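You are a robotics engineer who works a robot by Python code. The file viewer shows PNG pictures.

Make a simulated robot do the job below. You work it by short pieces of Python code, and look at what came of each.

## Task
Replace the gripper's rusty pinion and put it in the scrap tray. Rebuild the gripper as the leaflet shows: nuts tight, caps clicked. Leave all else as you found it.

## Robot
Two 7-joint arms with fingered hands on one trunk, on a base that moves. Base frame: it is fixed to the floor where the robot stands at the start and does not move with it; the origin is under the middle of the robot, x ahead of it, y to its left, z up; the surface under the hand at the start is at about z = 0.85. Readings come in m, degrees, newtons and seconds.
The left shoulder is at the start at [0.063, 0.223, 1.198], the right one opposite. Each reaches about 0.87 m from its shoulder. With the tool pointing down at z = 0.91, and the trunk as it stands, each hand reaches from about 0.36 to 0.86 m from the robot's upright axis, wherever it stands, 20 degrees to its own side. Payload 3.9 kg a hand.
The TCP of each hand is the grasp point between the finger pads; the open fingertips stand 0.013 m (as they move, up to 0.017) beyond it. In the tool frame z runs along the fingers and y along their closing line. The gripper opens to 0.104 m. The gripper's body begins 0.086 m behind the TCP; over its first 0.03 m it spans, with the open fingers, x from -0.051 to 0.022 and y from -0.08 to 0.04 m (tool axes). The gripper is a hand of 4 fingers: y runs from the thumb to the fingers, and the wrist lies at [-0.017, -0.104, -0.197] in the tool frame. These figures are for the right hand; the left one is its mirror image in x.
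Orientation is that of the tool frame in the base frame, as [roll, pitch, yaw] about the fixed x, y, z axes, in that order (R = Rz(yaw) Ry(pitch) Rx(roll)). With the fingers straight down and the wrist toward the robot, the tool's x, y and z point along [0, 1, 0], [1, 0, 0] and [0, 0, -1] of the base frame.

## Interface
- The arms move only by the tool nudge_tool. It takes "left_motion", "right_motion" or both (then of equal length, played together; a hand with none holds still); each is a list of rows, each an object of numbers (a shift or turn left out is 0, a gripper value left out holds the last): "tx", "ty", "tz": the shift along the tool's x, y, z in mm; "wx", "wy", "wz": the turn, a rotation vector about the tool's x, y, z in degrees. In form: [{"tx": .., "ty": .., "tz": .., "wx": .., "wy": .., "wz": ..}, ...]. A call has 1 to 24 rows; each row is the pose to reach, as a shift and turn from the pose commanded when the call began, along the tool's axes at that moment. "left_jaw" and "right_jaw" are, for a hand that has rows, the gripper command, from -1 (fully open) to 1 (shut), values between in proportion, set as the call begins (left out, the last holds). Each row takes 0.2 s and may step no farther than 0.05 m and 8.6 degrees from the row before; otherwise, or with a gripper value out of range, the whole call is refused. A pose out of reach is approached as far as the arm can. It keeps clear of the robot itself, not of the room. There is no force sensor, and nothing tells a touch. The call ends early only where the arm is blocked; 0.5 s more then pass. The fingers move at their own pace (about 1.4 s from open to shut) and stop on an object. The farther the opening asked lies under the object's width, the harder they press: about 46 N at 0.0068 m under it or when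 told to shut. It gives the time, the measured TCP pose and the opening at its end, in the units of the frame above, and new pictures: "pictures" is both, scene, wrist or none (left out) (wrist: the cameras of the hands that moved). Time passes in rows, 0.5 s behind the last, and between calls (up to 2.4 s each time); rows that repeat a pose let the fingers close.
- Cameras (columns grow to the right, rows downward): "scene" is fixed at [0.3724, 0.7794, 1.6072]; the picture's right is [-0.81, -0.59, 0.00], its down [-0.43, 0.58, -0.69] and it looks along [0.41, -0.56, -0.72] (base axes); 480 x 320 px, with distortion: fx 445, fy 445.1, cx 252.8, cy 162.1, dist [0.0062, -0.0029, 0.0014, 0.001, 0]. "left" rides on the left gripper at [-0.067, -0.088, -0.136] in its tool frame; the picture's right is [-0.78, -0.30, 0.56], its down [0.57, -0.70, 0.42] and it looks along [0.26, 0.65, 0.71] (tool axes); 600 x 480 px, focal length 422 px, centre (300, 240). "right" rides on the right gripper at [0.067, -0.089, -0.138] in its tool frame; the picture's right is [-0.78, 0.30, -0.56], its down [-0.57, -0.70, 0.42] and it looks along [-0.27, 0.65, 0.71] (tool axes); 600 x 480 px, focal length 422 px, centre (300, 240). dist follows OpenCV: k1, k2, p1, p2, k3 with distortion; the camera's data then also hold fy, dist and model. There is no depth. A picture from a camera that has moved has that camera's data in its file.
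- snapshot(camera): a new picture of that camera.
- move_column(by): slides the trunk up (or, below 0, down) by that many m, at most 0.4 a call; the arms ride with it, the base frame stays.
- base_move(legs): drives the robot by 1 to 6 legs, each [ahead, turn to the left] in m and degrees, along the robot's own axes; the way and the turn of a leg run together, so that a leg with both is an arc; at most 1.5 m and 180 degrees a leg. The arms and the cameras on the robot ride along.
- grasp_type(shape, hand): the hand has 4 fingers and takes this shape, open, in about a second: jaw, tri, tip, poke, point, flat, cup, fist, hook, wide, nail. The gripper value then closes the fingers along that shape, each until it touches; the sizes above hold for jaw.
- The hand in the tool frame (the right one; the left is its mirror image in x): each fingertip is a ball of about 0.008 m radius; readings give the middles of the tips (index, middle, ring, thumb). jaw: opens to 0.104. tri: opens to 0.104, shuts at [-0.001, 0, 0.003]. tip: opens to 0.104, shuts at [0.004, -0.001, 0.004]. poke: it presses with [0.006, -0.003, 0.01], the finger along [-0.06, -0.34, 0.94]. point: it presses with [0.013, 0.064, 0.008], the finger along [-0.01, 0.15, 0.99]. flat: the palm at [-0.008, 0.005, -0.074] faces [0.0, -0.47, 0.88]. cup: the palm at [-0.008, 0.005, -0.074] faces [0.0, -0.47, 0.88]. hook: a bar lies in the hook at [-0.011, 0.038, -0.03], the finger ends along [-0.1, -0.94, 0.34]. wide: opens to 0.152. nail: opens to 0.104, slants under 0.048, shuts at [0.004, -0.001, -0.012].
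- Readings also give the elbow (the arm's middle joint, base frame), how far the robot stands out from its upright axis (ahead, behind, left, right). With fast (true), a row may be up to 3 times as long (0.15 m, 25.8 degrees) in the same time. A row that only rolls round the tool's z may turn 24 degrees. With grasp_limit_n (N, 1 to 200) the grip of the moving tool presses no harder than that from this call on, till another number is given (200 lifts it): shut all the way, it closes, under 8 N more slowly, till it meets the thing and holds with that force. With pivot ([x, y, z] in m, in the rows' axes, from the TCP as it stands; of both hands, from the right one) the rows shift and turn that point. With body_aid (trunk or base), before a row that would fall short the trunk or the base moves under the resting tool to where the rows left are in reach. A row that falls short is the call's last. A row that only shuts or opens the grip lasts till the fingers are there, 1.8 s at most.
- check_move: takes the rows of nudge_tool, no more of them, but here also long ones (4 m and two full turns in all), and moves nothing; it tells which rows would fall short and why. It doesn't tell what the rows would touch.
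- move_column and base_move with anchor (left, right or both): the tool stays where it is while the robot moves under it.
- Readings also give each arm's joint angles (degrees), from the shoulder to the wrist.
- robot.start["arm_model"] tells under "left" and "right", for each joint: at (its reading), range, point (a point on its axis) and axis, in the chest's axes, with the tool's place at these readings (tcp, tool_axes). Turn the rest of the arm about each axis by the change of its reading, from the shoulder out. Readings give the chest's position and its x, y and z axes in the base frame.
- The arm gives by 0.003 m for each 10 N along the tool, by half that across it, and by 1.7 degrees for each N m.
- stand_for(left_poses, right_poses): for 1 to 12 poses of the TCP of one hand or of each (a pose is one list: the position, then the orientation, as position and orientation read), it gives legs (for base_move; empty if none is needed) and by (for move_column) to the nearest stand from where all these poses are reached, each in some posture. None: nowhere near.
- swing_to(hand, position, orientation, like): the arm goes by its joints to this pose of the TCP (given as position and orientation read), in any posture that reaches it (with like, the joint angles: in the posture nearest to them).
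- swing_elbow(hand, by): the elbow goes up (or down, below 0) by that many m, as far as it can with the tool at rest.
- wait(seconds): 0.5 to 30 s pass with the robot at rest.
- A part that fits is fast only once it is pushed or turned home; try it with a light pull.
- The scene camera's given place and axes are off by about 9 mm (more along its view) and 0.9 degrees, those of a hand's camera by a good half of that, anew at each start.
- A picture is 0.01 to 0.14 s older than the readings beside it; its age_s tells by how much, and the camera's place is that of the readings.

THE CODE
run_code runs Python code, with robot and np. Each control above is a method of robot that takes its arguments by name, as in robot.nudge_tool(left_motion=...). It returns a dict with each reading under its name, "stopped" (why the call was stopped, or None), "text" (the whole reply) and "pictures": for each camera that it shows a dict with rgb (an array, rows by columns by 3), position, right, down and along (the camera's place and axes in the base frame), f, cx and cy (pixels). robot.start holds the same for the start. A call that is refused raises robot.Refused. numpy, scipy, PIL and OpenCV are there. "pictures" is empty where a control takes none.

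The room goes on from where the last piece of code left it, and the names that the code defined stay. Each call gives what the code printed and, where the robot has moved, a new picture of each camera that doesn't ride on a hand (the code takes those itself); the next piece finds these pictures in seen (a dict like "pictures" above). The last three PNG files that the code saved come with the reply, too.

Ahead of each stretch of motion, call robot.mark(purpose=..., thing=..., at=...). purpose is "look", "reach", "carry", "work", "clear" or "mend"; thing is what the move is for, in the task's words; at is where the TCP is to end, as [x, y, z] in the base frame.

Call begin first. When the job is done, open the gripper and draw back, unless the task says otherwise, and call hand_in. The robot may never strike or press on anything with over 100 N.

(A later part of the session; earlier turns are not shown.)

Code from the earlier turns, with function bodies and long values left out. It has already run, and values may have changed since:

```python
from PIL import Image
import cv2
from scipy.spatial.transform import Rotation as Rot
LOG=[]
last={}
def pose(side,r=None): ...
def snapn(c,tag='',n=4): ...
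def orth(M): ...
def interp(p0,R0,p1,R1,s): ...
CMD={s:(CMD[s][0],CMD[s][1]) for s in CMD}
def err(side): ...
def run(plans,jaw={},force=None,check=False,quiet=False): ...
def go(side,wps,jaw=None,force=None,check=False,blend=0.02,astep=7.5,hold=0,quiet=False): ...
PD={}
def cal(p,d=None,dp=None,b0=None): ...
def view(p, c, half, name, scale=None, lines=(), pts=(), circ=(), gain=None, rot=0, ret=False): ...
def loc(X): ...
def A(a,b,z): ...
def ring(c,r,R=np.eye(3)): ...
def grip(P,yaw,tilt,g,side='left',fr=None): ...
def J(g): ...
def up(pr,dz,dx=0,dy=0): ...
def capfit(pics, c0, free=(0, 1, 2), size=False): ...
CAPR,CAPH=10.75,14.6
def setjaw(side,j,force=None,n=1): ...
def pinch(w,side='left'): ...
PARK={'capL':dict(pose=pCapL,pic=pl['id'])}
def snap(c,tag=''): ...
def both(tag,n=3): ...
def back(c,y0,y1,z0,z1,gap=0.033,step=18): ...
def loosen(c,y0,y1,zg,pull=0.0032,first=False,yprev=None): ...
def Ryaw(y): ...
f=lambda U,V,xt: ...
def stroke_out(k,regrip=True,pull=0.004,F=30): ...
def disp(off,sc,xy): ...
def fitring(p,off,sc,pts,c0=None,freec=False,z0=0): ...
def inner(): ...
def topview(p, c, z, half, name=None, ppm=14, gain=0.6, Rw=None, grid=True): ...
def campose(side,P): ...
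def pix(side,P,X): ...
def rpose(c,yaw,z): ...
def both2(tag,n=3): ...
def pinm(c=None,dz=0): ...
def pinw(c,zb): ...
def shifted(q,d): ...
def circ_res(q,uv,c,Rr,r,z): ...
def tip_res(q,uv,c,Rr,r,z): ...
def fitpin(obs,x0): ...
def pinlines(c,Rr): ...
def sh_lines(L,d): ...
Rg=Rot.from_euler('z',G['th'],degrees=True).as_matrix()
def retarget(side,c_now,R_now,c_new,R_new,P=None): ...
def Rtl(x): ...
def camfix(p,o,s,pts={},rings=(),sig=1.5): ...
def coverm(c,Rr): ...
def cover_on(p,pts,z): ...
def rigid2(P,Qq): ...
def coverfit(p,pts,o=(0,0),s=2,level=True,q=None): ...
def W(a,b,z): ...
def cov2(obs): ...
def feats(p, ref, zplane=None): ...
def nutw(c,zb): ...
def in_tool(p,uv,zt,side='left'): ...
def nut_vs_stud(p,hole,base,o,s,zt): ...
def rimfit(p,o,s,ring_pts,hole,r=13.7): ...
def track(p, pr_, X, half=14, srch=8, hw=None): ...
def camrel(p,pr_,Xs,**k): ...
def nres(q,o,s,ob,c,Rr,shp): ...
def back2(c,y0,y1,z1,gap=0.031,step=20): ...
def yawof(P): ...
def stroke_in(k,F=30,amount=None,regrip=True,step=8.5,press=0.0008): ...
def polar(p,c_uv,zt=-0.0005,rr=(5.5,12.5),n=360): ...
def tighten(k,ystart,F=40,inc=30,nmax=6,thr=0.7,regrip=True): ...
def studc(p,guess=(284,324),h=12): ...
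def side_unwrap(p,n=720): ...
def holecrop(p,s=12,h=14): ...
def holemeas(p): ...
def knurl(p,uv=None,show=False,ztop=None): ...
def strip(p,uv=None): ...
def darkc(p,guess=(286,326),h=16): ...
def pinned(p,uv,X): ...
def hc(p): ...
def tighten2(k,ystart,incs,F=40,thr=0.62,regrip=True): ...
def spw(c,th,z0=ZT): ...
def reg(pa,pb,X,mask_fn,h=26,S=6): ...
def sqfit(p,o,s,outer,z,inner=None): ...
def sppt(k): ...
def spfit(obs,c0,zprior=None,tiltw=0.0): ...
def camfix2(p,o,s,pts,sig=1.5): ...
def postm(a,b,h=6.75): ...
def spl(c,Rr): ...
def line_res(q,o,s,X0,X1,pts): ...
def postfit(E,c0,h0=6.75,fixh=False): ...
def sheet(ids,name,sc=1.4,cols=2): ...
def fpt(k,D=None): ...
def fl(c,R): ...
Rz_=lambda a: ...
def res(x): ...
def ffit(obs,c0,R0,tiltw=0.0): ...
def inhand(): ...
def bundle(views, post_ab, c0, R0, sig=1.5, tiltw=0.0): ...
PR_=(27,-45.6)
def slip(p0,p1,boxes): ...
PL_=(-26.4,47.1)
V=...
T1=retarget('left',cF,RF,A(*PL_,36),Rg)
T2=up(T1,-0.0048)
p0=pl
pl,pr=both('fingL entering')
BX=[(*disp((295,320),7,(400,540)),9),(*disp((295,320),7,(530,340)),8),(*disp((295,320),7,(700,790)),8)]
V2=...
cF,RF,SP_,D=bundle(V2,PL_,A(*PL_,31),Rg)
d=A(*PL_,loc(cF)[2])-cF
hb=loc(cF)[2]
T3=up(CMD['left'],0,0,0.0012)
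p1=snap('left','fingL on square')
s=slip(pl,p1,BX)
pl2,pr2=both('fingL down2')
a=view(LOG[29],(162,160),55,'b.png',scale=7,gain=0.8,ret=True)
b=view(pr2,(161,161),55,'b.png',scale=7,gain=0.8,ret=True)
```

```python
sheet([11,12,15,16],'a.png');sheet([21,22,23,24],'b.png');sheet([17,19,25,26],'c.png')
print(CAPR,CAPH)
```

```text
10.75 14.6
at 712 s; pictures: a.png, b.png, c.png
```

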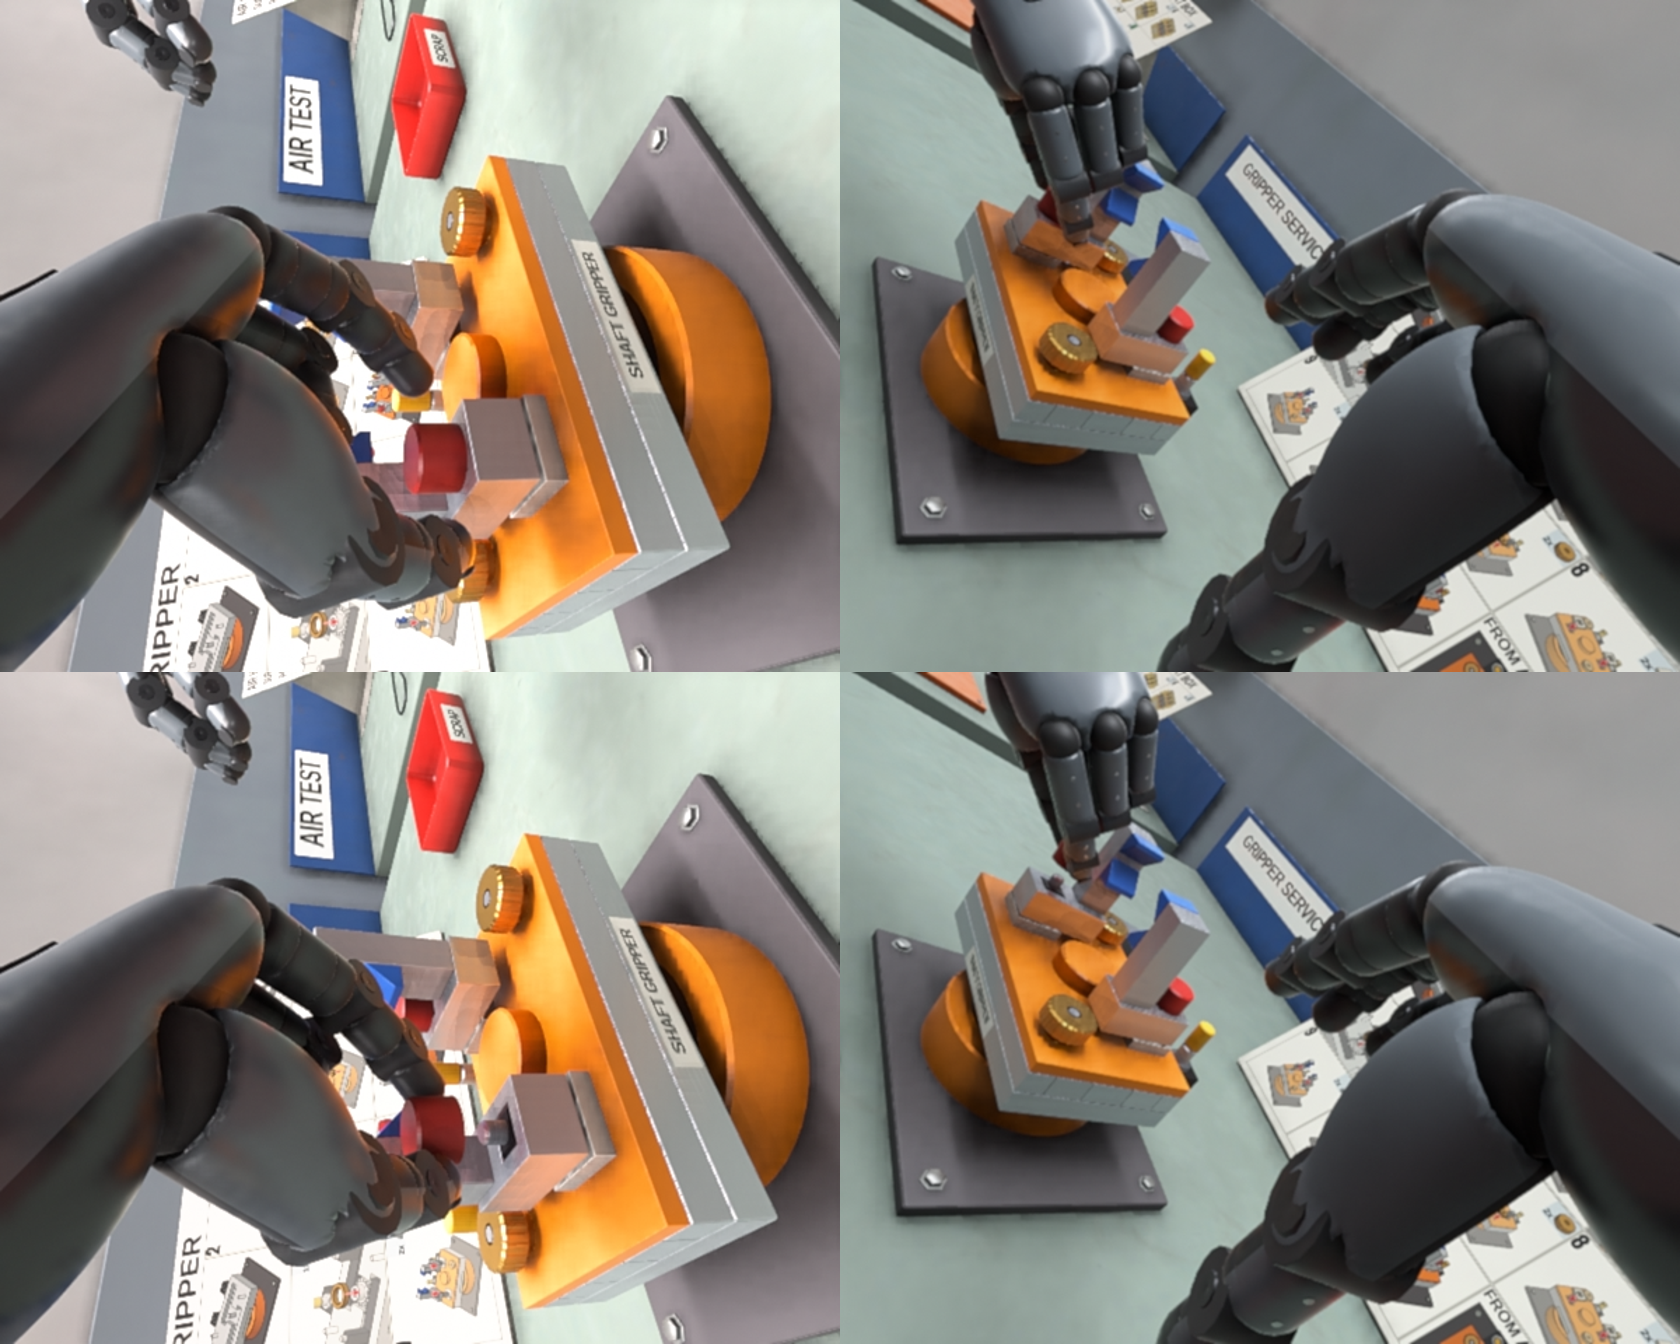

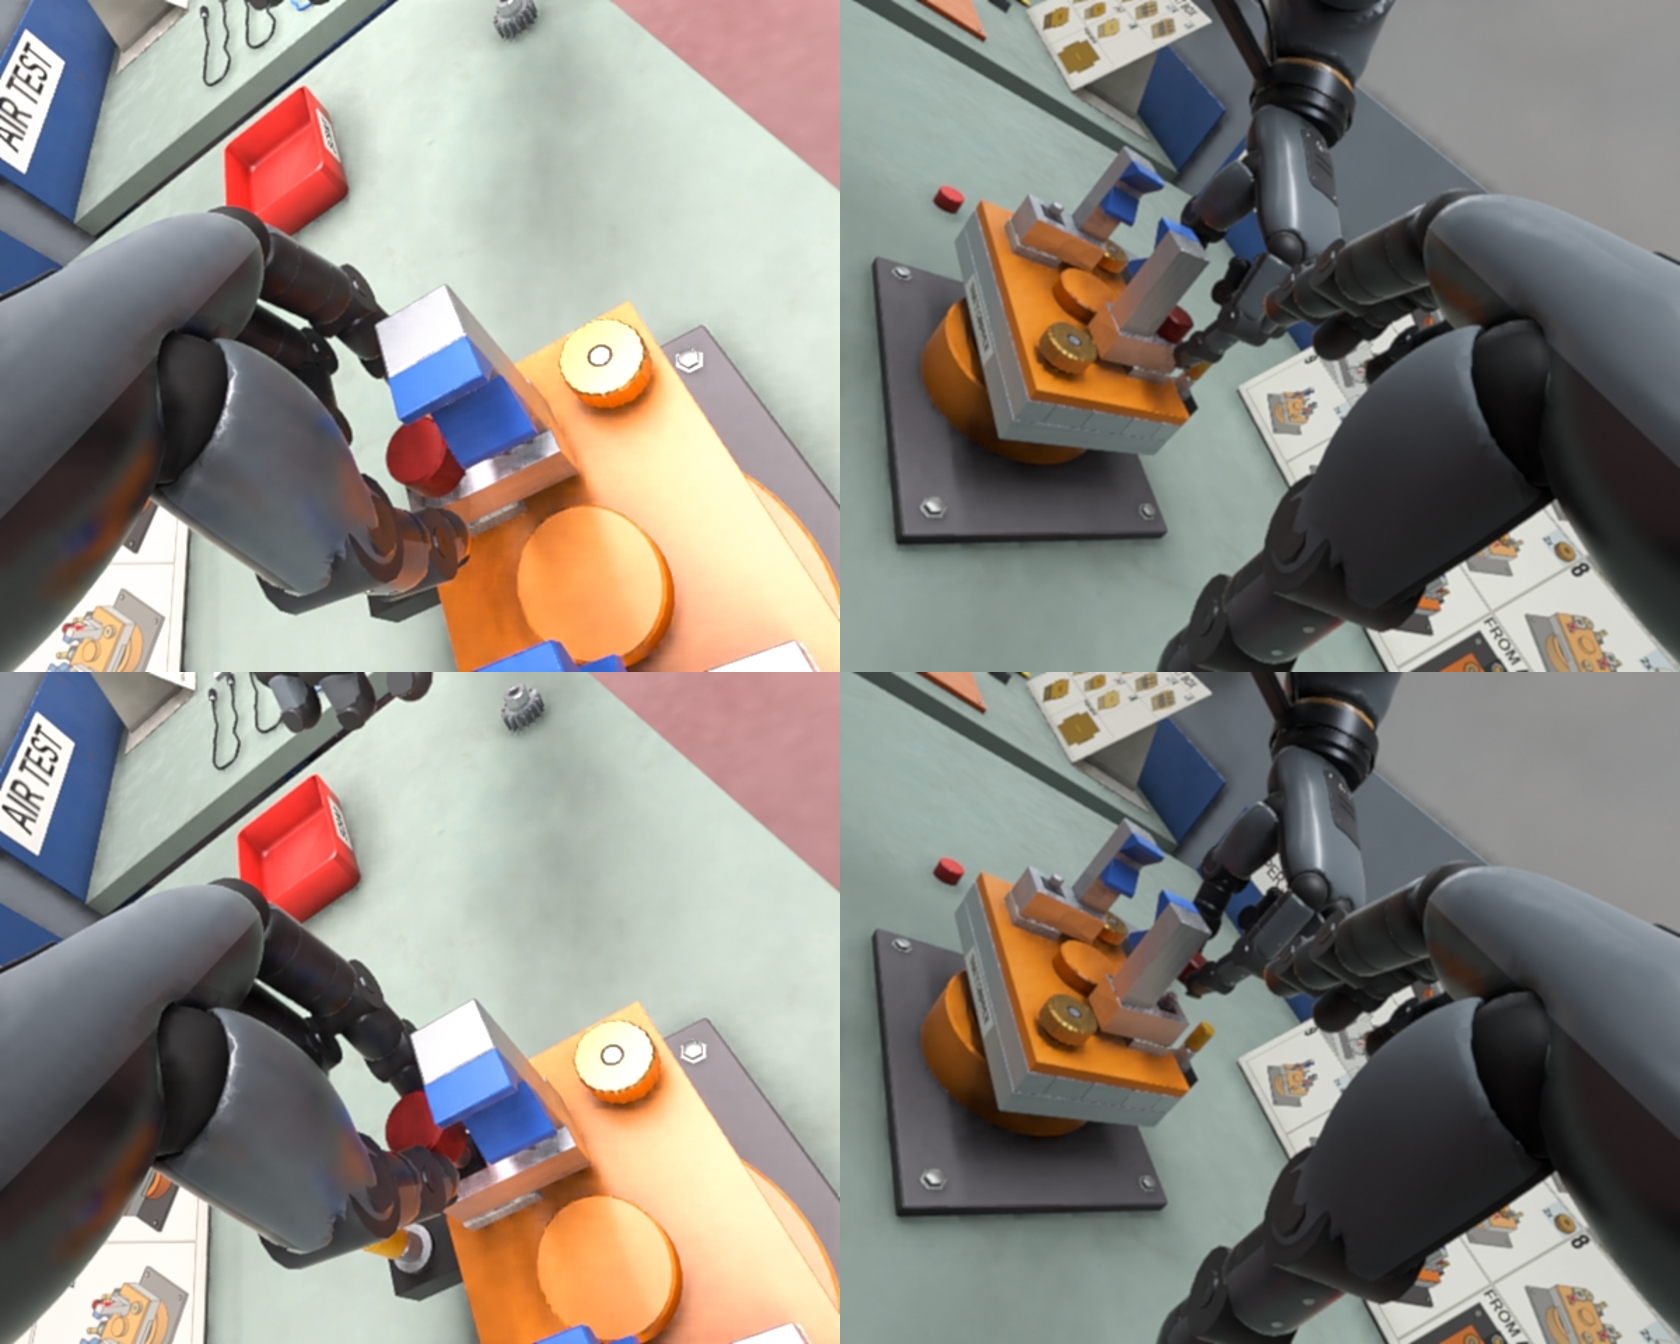

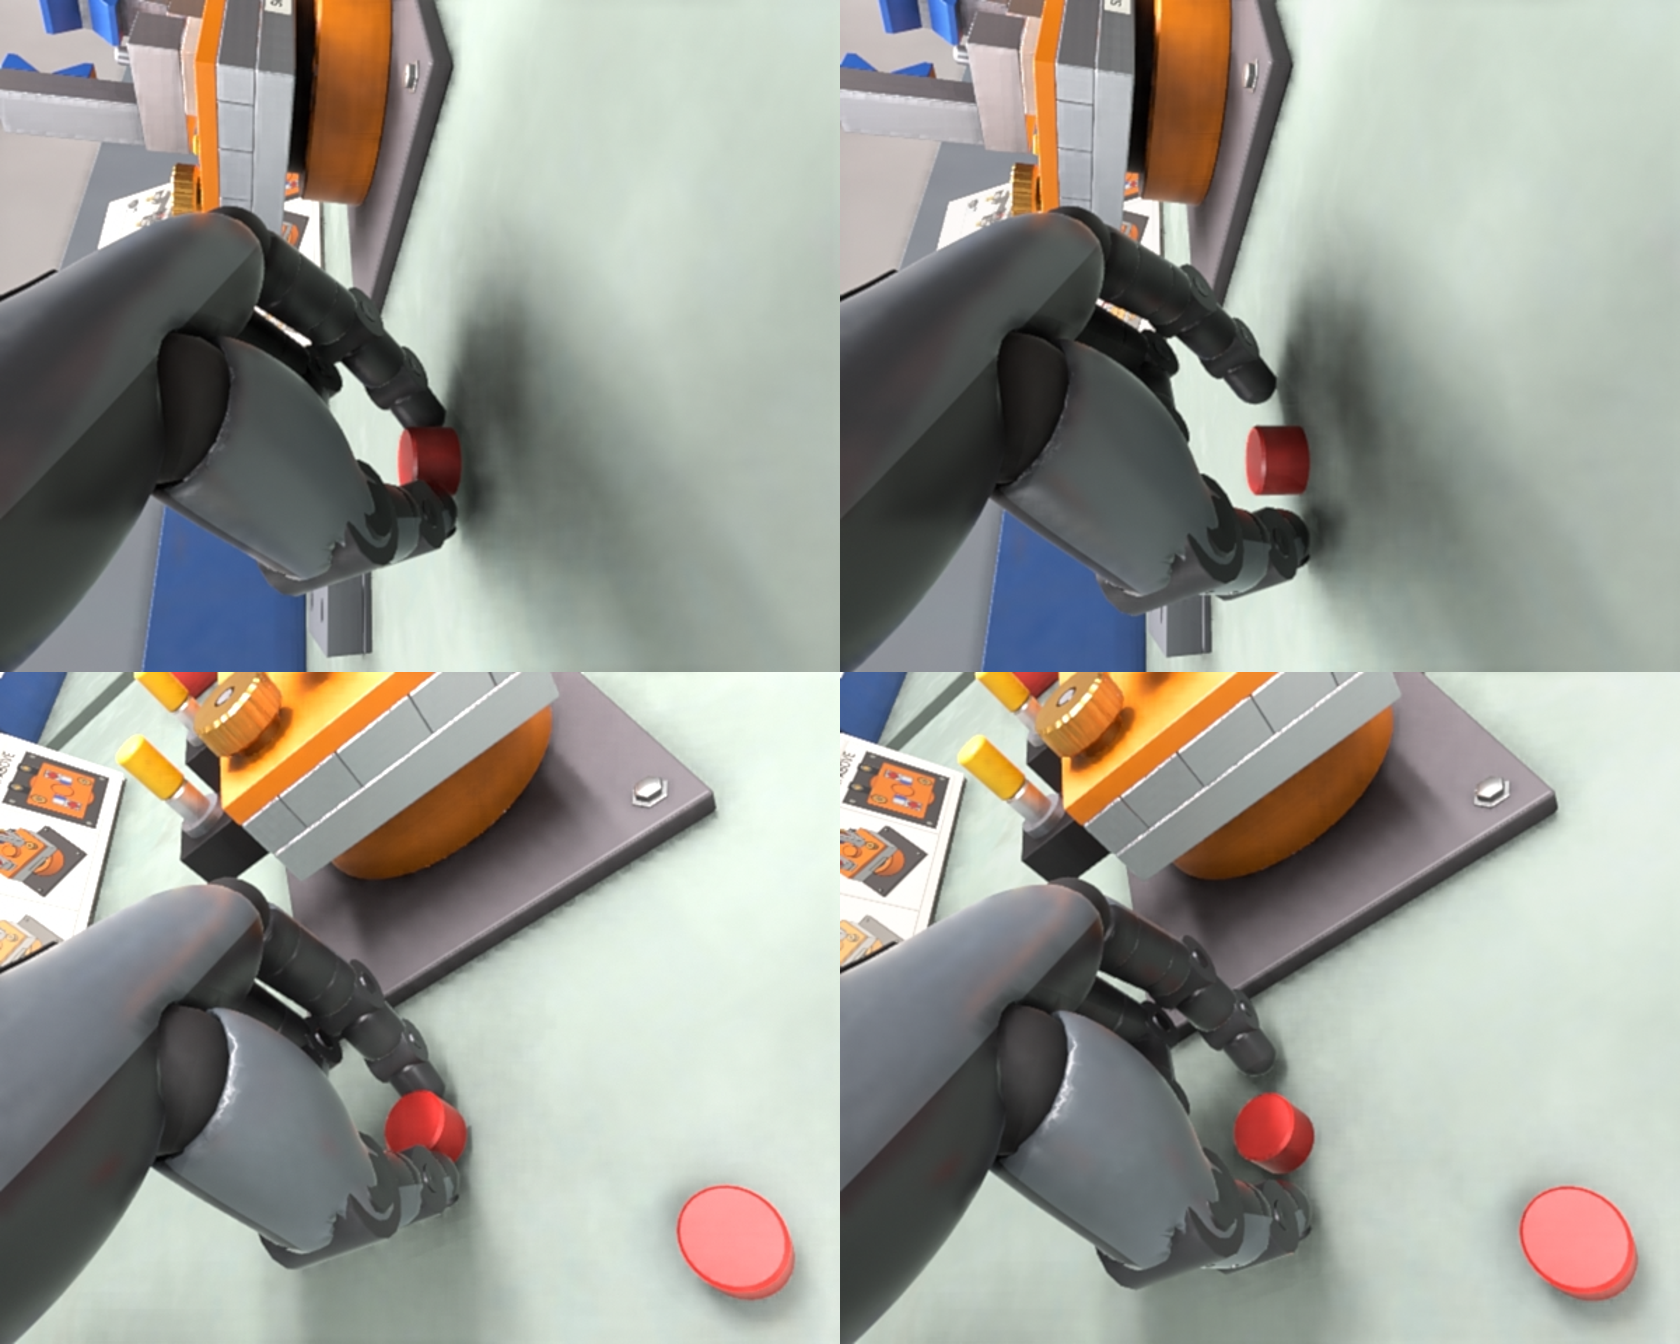

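```python
P=CMD['left']
gC=grip(PARK['capR']['top']-[0,0,0.0045],-12,-3,0.021);print(gC[0],yawof(gC))
Hc=up(gC,0.035)
mid1=interp(*up(P,0.04),*Hc,0.45)[1]
wps=[(up(P,0.034)[0],P[1],0.014,0.008),([0.755,0.57,1.045],mid1,0.03,0.04),(up(gC,0.09,0,0.006)[0],gC[1],0.03,0.02),(Hc[0],gC[1],0.02)]
r=go('left',wps,check=True)
assert 'every row is in reach' in r['text']
robot.mark(purpose='clear',thing='finger',at=up(P,0.04)[0].tolist())
run({'left':[P]},{'left':J(0.038)})
p1=snap('left','fingL placed')
robot.mark(purpose='reach',thing='cap',at=gC[0].tolist())
go('left',wps)
pl,pr=both('capR above2');FINGON=pr
sheet([pl['id'],pr['id']],'a.png')
cC=capfit([pl],PARK['capR']['top'],free=(0,1))
cC0=capfit([LOG[26]],PARK['capR']['top'],free=(0,1))
a=view(LOG[24],(200,190),85,'b.png',scale=5,gain=0.8,ret=True);b=view(pr,(199,191),85,'b.png',scale=5,gain=0.8,ret=True)
Image.fromarray(np.hstack([a,b])).save('b.png')
```

```text
[0.7675 0.5871 0.8636] 3.1761814993066064
[19] every row is in reach
left fingertips at the last pose, as now bent (base frame): [[0.759, 0.575, 0.896], [0.781, 0.593, 0.955], [0.8, 0.596, 0.962], [0.766, 0.606, 0.896]]
t 713.0 left [0.7116, 0.4693, 1.0224] [179.2, -0.5, 106.5] gap 0.0391 err mm [-1.1  0.9 -0.4] deg [-0.1 -0.   0.4] q [64, 87, -70, 130, 51, -71, 85]
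t 717.3 left [0.7675, 0.5883, 0.8996] [179.1, 3.7, 3.3] gap 0.0392 err mm [-0.   1.2  1. ] deg [0.  0.3 0.1] q [61, 57, -59, 48, 122, -85, -89]
cap top [0.7625 0.5875 0.8651] loc [ 49.7 170.9 -75.6] r,h [10.75 14.6 ] med res 0.35 266
cap top [0.7638 0.5887 0.8651] loc [ 51.  172.1 -75.6] r,h [10.75 14.6 ] med res 0.42 188
b.png id 24 off (115, 105) scale 5
b.png id 365 off (114, 106) scale 5
at 717 s; pictures: scene, a.png, b.png
```

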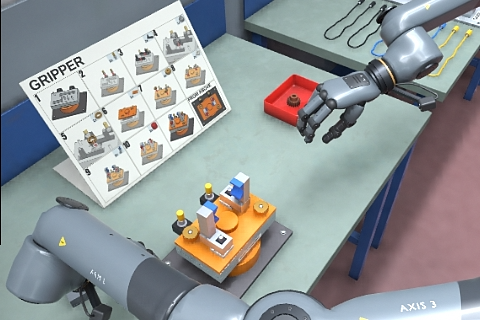

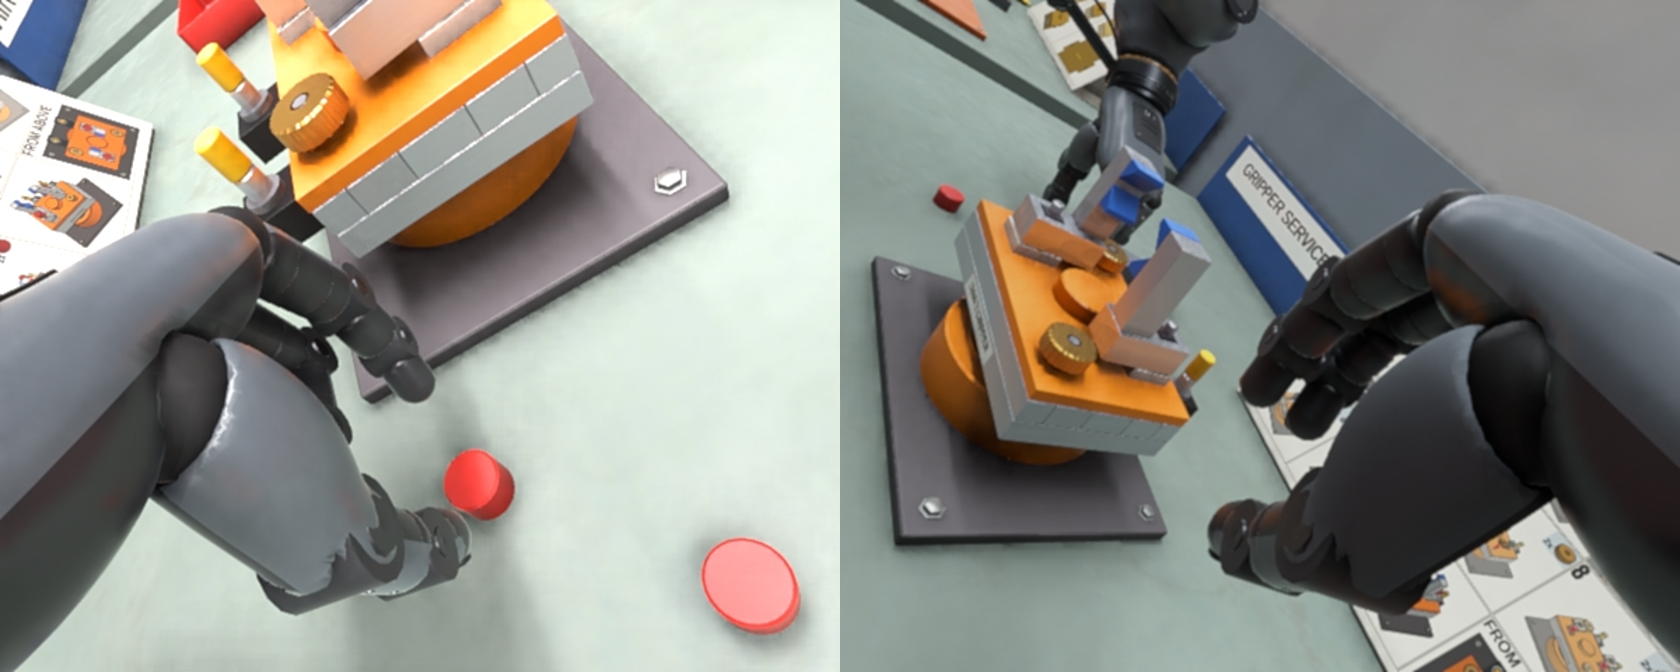

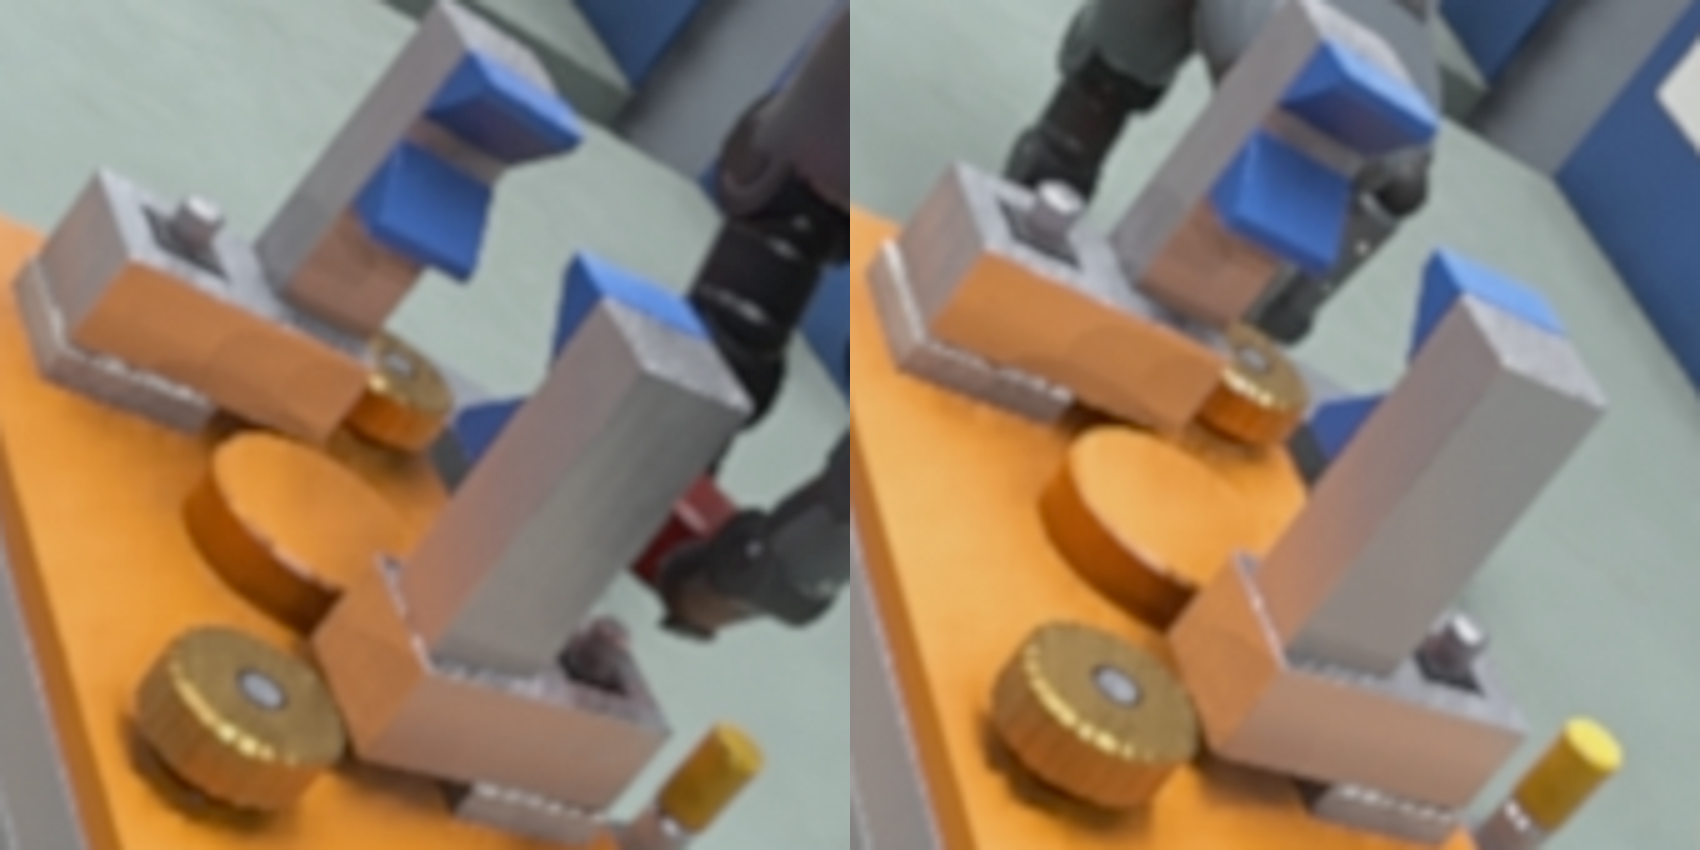

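```python
x26,R26=LOG[26]['poses']['left'];ct=R26.T@(cC0-x26);print(ct*1e3, pinch(0.021)[0]*1e3)
for i in (21,23,25):
    x_,R_=LOG[i]['poses']['left'];print(i,LOG[i]['tips']['left'][[0,3]].tolist())
x,Rr=pose('left')
tgt=cC-Rr@ct;print(tgt,gC[0],err('left')[0])
cmd=CMD['left'][0]+(tgt-x);cmd[2]=0.8634;print(cmd)
gC=(cmd,gC[1])
go('left',[(up(gC,0.015)[0],gC[1],0.011,0.005),(gC[0],gC[1],0.007)])
pl=snapn('left','capR open2',2)
c1=capfit([pl],cC,free=(0,1));x,Rr=pose('left');print(Rr.T@(c1-x)*1e3)
a=view(LOG[26],(310,330),70,'a.png',scale=6,ret=True);b=view(pl,(310,330),70,'a.png',scale=6,ret=True)
Image.fromarray(np.hstack([a,b])).save('a.png')
```

```text
[-3.2131 -3.433  -0.4637] [-3.415 -1.8    3.2  ]
21 [[-0.0091, 0.026, 0.0039], [0.0, -0.0277, 0.0032]]
23 [[-0.0079, 0.0121, 0.0042], [-0.0007, -0.0181, 0.0016]]
25 [[-0.0079, 0.0121, 0.0042], [-0.0007, -0.0181, 0.0016]]
[0.7659 0.5842 0.8645] [0.7675 0.5871 0.8636] [-0.0188  1.1897  0.9769]
[0.7659 0.583  0.8634]
t 718.5 left [0.7649, 0.5837, 0.8632] [179.3, 3.7, 3.3] gap 0.0392 err mm [-1.   0.7 -0.2] deg [0.2 0.4 0.1] q [59, 54, -59, 46, 120, -82, -91]
cap top [0.7633 0.5861 0.8651] loc [ 50.5 169.5 -75.6] r,h [10.75 14.6 ] med res 0.35 186
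[-1.5802 -2.4358 -1.8317]
a.png id 26 off (240, 260) scale 6
a.png id 366 off (240, 260) scale 6
at 719 s; pictures: scene, a.png
```

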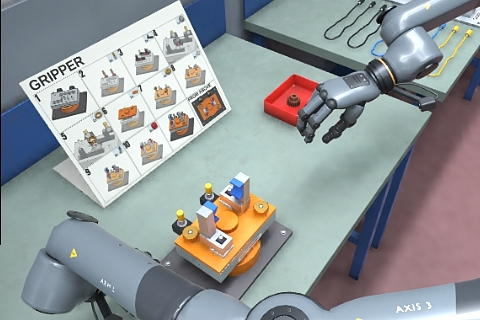

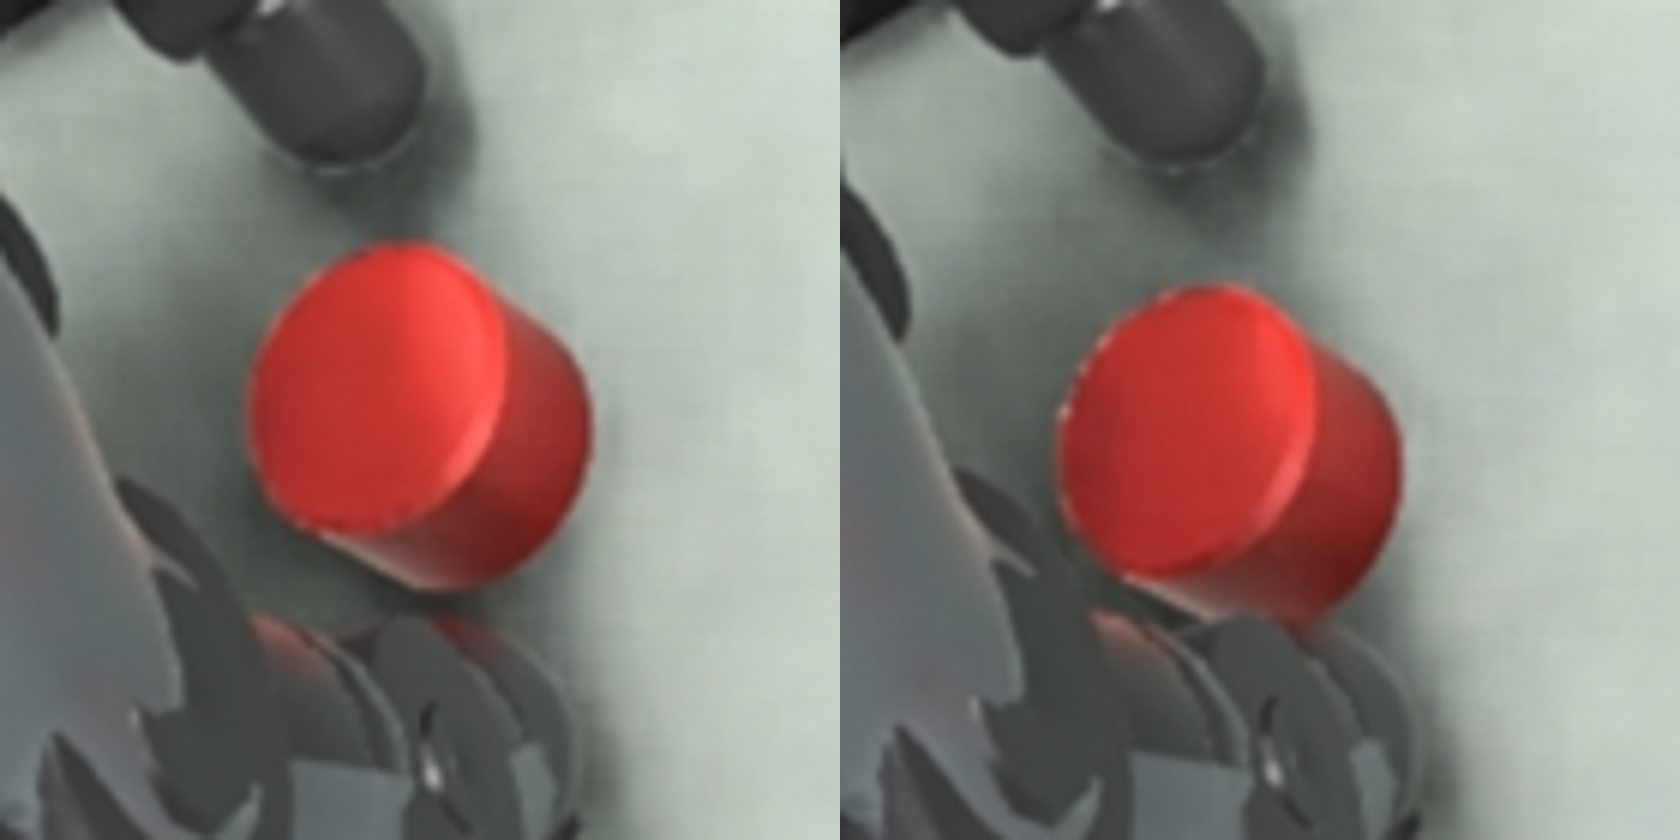

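```python
for p in (LOG[26],LOG[364],pl):
    x_,R_=p['poses']['left'];q=cal(p);print(p['id'],R_.T@(p['position']-x_)*1e3,R_.T@(q['position']-x_)*1e3,R_.T@q['along'],PD.get(p['id']))
capl=lambda c,R=np.eye(3):[np.array(c)+(ring(np.zeros(3),CAPR))@R.T,np.array(c)+(ring(np.array([0,0,-CAPH/1000]),CAPR))@R.T]
a=view(LOG[26],(310,330),50,'a.png',scale=6,ret=True,lines=capl(cC0));b=view(pl,(310,330),50,'a.png',scale=6,ret=True,lines=capl(c1));c_=view(LOG[364],(340,345),50,'a.png',scale=6,ret=True,lines=capl(cC))
Image.fromarray(np.hstack([a,b,c_])).save('a.png')
```

```text
26 [ -64.3931  -89.0024 -136.2731] [ -71.8781  -96.5896 -147.6401] [0.2629 0.6468 0.716 ] None
364 [ -66.2115  -87.2457 -134.9928] [ -73.7241  -94.8217 -146.349 ] [0.2648 0.6463 0.7157] None
366 [ -66.3823  -86.3018 -136.0621] [ -73.9176  -93.9219 -147.3737] [0.2663 0.6491 0.7125] None
a.png id 26 off (260, 280) scale 6
a.png id 366 off (260, 280) scale 6
a.png id 364 off (290, 295) scale 6
at 719 s; pictures: a.png
```

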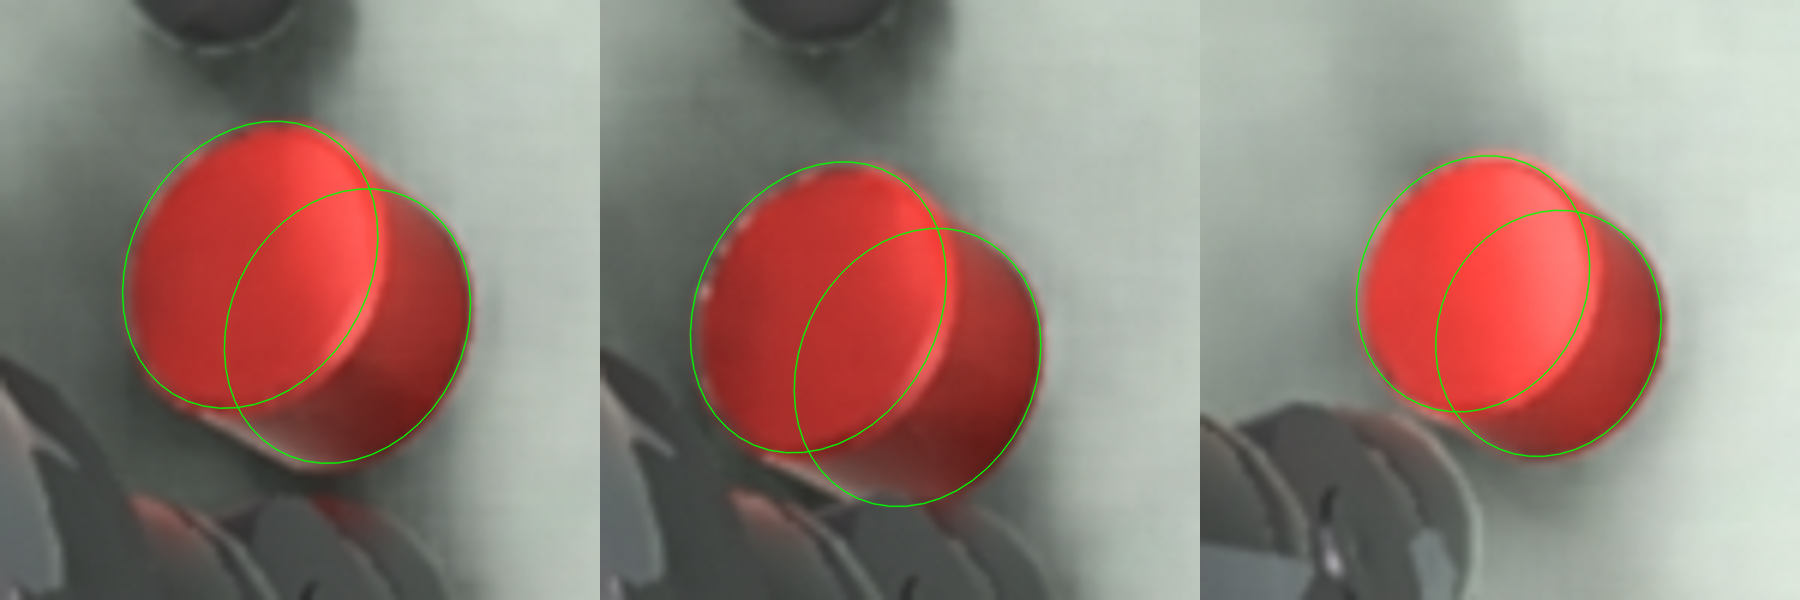

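```python
gC=up(gC,0,0.0024,0.0021)
go('left',[(gC[0],gC[1],0.004)])
p1=snapn('left','capR open3',2)
def cpx(p,c=(310,330)):
    im=p['rgb'][c[1]-50:c[1]+50,c[0]-50:c[0]+50].astype(np.float32);s=(im[...,0]-im[...,1])/(im[...,0]+15);m=(s>0.45)&(im[...,0]>90)
    n,lab,st,cen=cv2.connectedComponentsWithStats(m.astype(np.uint8));k=1+np.argmax(st[1:,4]);return st[k,:4]+[c[0]-50,c[1]-50,0,0]
print(cpx(LOG[26]),cpx(pl),cpx(p1))
if np.abs(cpx(LOG[26])[:2]-cpx(p1)[:2]).max()<=3:
    setjaw('left',1,25,n=2)
p2=snapn('left','capR closed2',2)
Image.fromarray(np.hstack([view(p,(310,330),50,'a.png',scale=6,ret=True) for p in (LOG[25],p1,p2)])).save('a.png')
```

```text
t 719.0 left [0.7664, 0.5863, 0.864] [179.1, 3.5, 3.3] gap 0.0392 err mm [-1.9  1.2  0.6] deg [0.  0.1 0.1] q [60, 53, -59, 44, 120, -83, -92]
[282 301  56  55] [277 308  56  54] [282 303  56  55]
t 720.9 left [0.7681, 0.585, 0.864] [179.2, 3.6, 3.3] gap 0.0145 err mm [-0.2 -0.1  0.6] deg [0.1 0.2 0.1] q [60, 53, -59, 43, 120, -83, -92]
  tips [-0.0081, 0.0112, 0.0021] [0.0044, -0.0171, 0.0021]
a.png id 25 off (260, 280) scale 6
a.png id 367 off (260, 280) scale 6
a.png id 368 off (260, 280) scale 6
at 721 s; pictures: scene, a.png
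```

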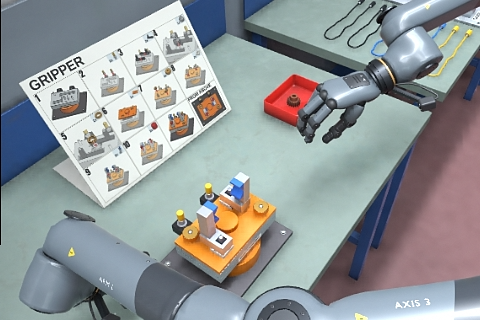

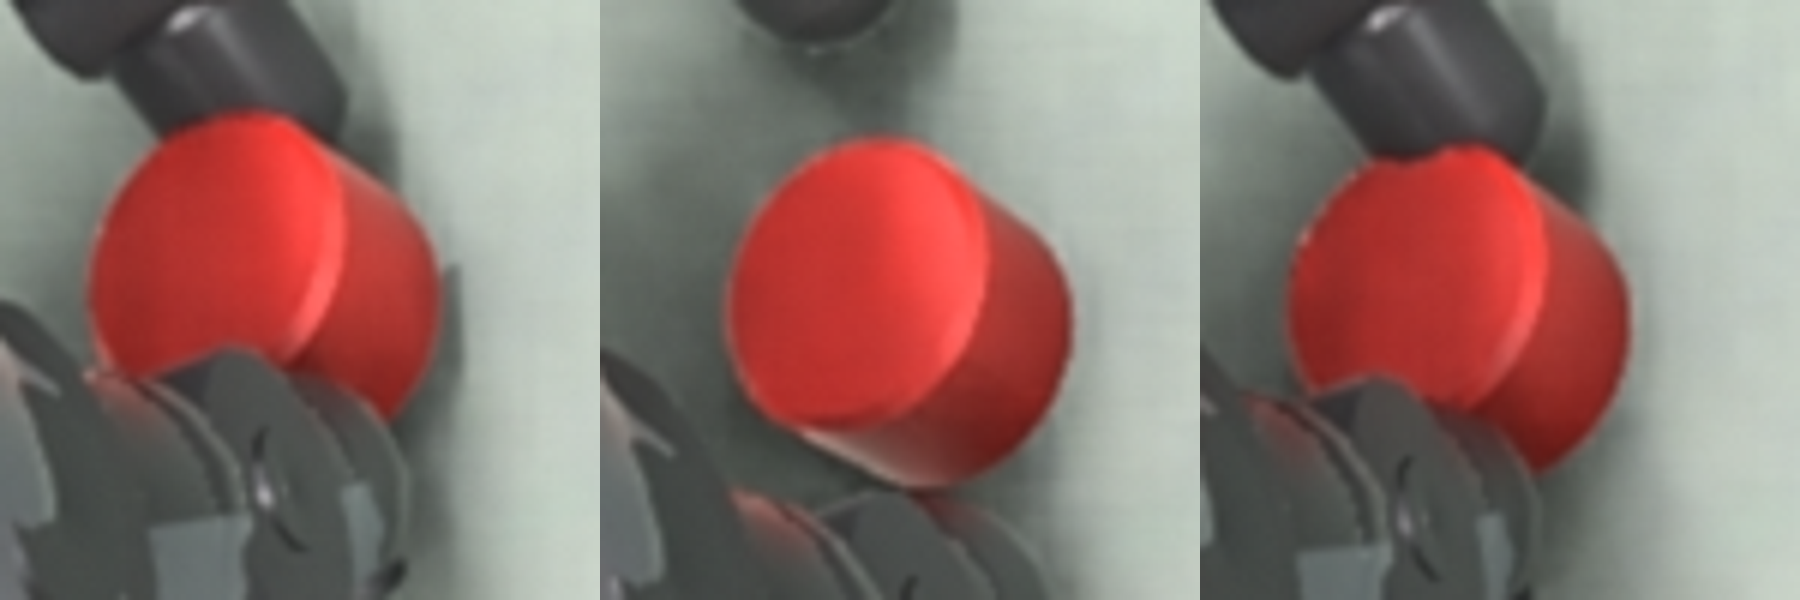

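```python
robot.mark(purpose='carry',thing='cap',at=up(gC,0.03)[0].tolist())
go('left',[(up(gC,0.008)[0],gC[1],0.004),(up(gC,0.03)[0],gC[1],0.009)],blend=0.002)
pl=snapn('left','capR lifted2',3);print(last['left_fingertips'])
Image.fromarray(np.hstack([view(p,(305,330),45,'a.png',scale=9,ret=True) for p in (p2,pl)])).save('a.png')
```

```text
t 722.6 left [0.7681, 0.5858, 0.8933] [179.2, 3.4, 3.3] gap 0.0146 err mm [-0.2  0.7 -0.1] deg [0.1 0.  0.1] q [62, 57, -61, 48, 123, -84, -89]
[[-0.0082, 0.0126, 0.0033], [0.0112, -0.002, -0.0565], [0.03, -0.0054, -0.0641], [-0.0008, -0.0192, 0.0027]]
a.png id 368 off (260, 285) scale 9
a.png id 369 off (260, 285) scale 9
at 723 s; pictures: scene, a.png
```

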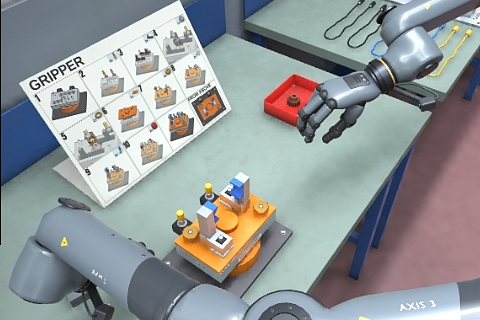

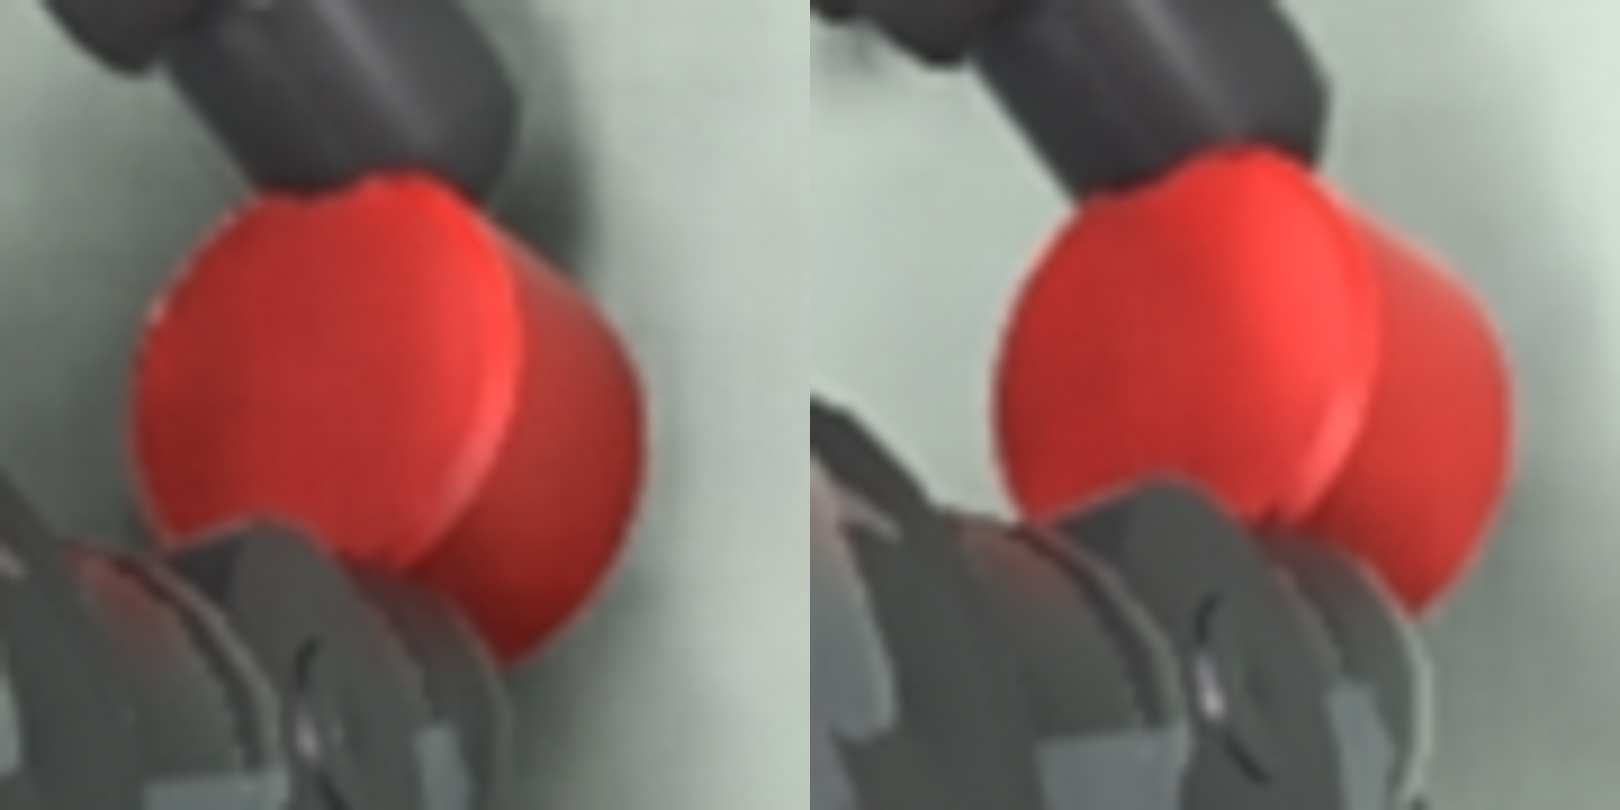

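```python
# mean camera mount in the tool frame, to take the reading noise out of in-hand fits
Ls=[p for p in (LOG.values() if isinstance(LOG,dict) else LOG) if p['cam']=='left' and p['id']>8]
CT=np.mean([p['poses']['left'][1].T@(p['position']-p['poses']['left'][0]) for p in Ls],0)
CRm=Rot.from_matrix([p['poses']['left'][1].T@orth(np.c_[p['right'],p['down'],p['along']]) for p in Ls]).mean().as_matrix()
def nomcam(p):
    x_,R_=p['poses']['left'];q=dict(p);q['position']=x_+R_@CT;q['right'],q['down'],q['along']=(R_@CRm).T;return q
print(CT*1e3)
x,Rr=pose('left')
c1=capfit([nomcam(pl)],x+[-0.0035,0.003,0.0011],free=(0,1));CAPT=Rr.T@(c1-x);print(CAPT*1e3)
Hc=(A(*PR_,48+14.6+1.5)-gC[1]@CAPT+[0.001,-0.0008,0],gC[1]);print(Hc[0],loc(Hc[0]))
wps=[([0.768,0.575,0.99],gC[1],0.025,0.03),([0.762,0.50,1.035],gC[1],0.035,0.03),(Hc[0]+[0.012,0.004,0.018],gC[1],0.03,0.012),(Hc[0],gC[1],0.008)]
r=go('left',wps,check=True)
assert 'every row is in reach' in r['text']
robot.mark(purpose='carry',thing='cap',at=Hc[0].tolist())
go('left',wps)
pl,pr=both('capR hover');print(last['left_fingertips'])
view(pl,(345,320),90,'a.png',scale=6,gain=0.9)
view(pr,(240,225),45,'b.png',scale=12,gain=0.7)
```

```text
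[ -66.5006  -86.9225 -136.0584]
cap top [0.7633 0.5875 0.8944] loc [ 50.5 171.  -46.3] r,h [10.75 14.6 ] med res 0.11 179
[-4.7543 -2.0063 -0.8476]
[0.7433 0.3687 1.0037] [ 32.8 -48.1  63. ]
[14] every row is in reach
left fingertips at the last pose, as now bent (base frame): [[0.735, 0.357, 1.001], [0.756, 0.374, 1.06], [0.776, 0.378, 1.066], [0.741, 0.388, 1.001]]
t 725.8 left [0.7431, 0.3693, 1.0037] [179.0, 3.5, 3.3] gap 0.0146 err mm [-0.2  0.6  0. ] deg [-0.1  0.1  0.1] q [69, 63, -62, 90, 119, -68, -51]
[[-0.0075, 0.0117, 0.0032], [0.0112, -0.002, -0.0565], [0.03, -0.0054, -0.0641], [-0.0008, -0.0192, 0.0027]]
a.png id 370 off (255, 230) scale 6
b.png id 371 off (195, 180) scale 12
at 726 s; pictures: scene, a.png, b.png
```

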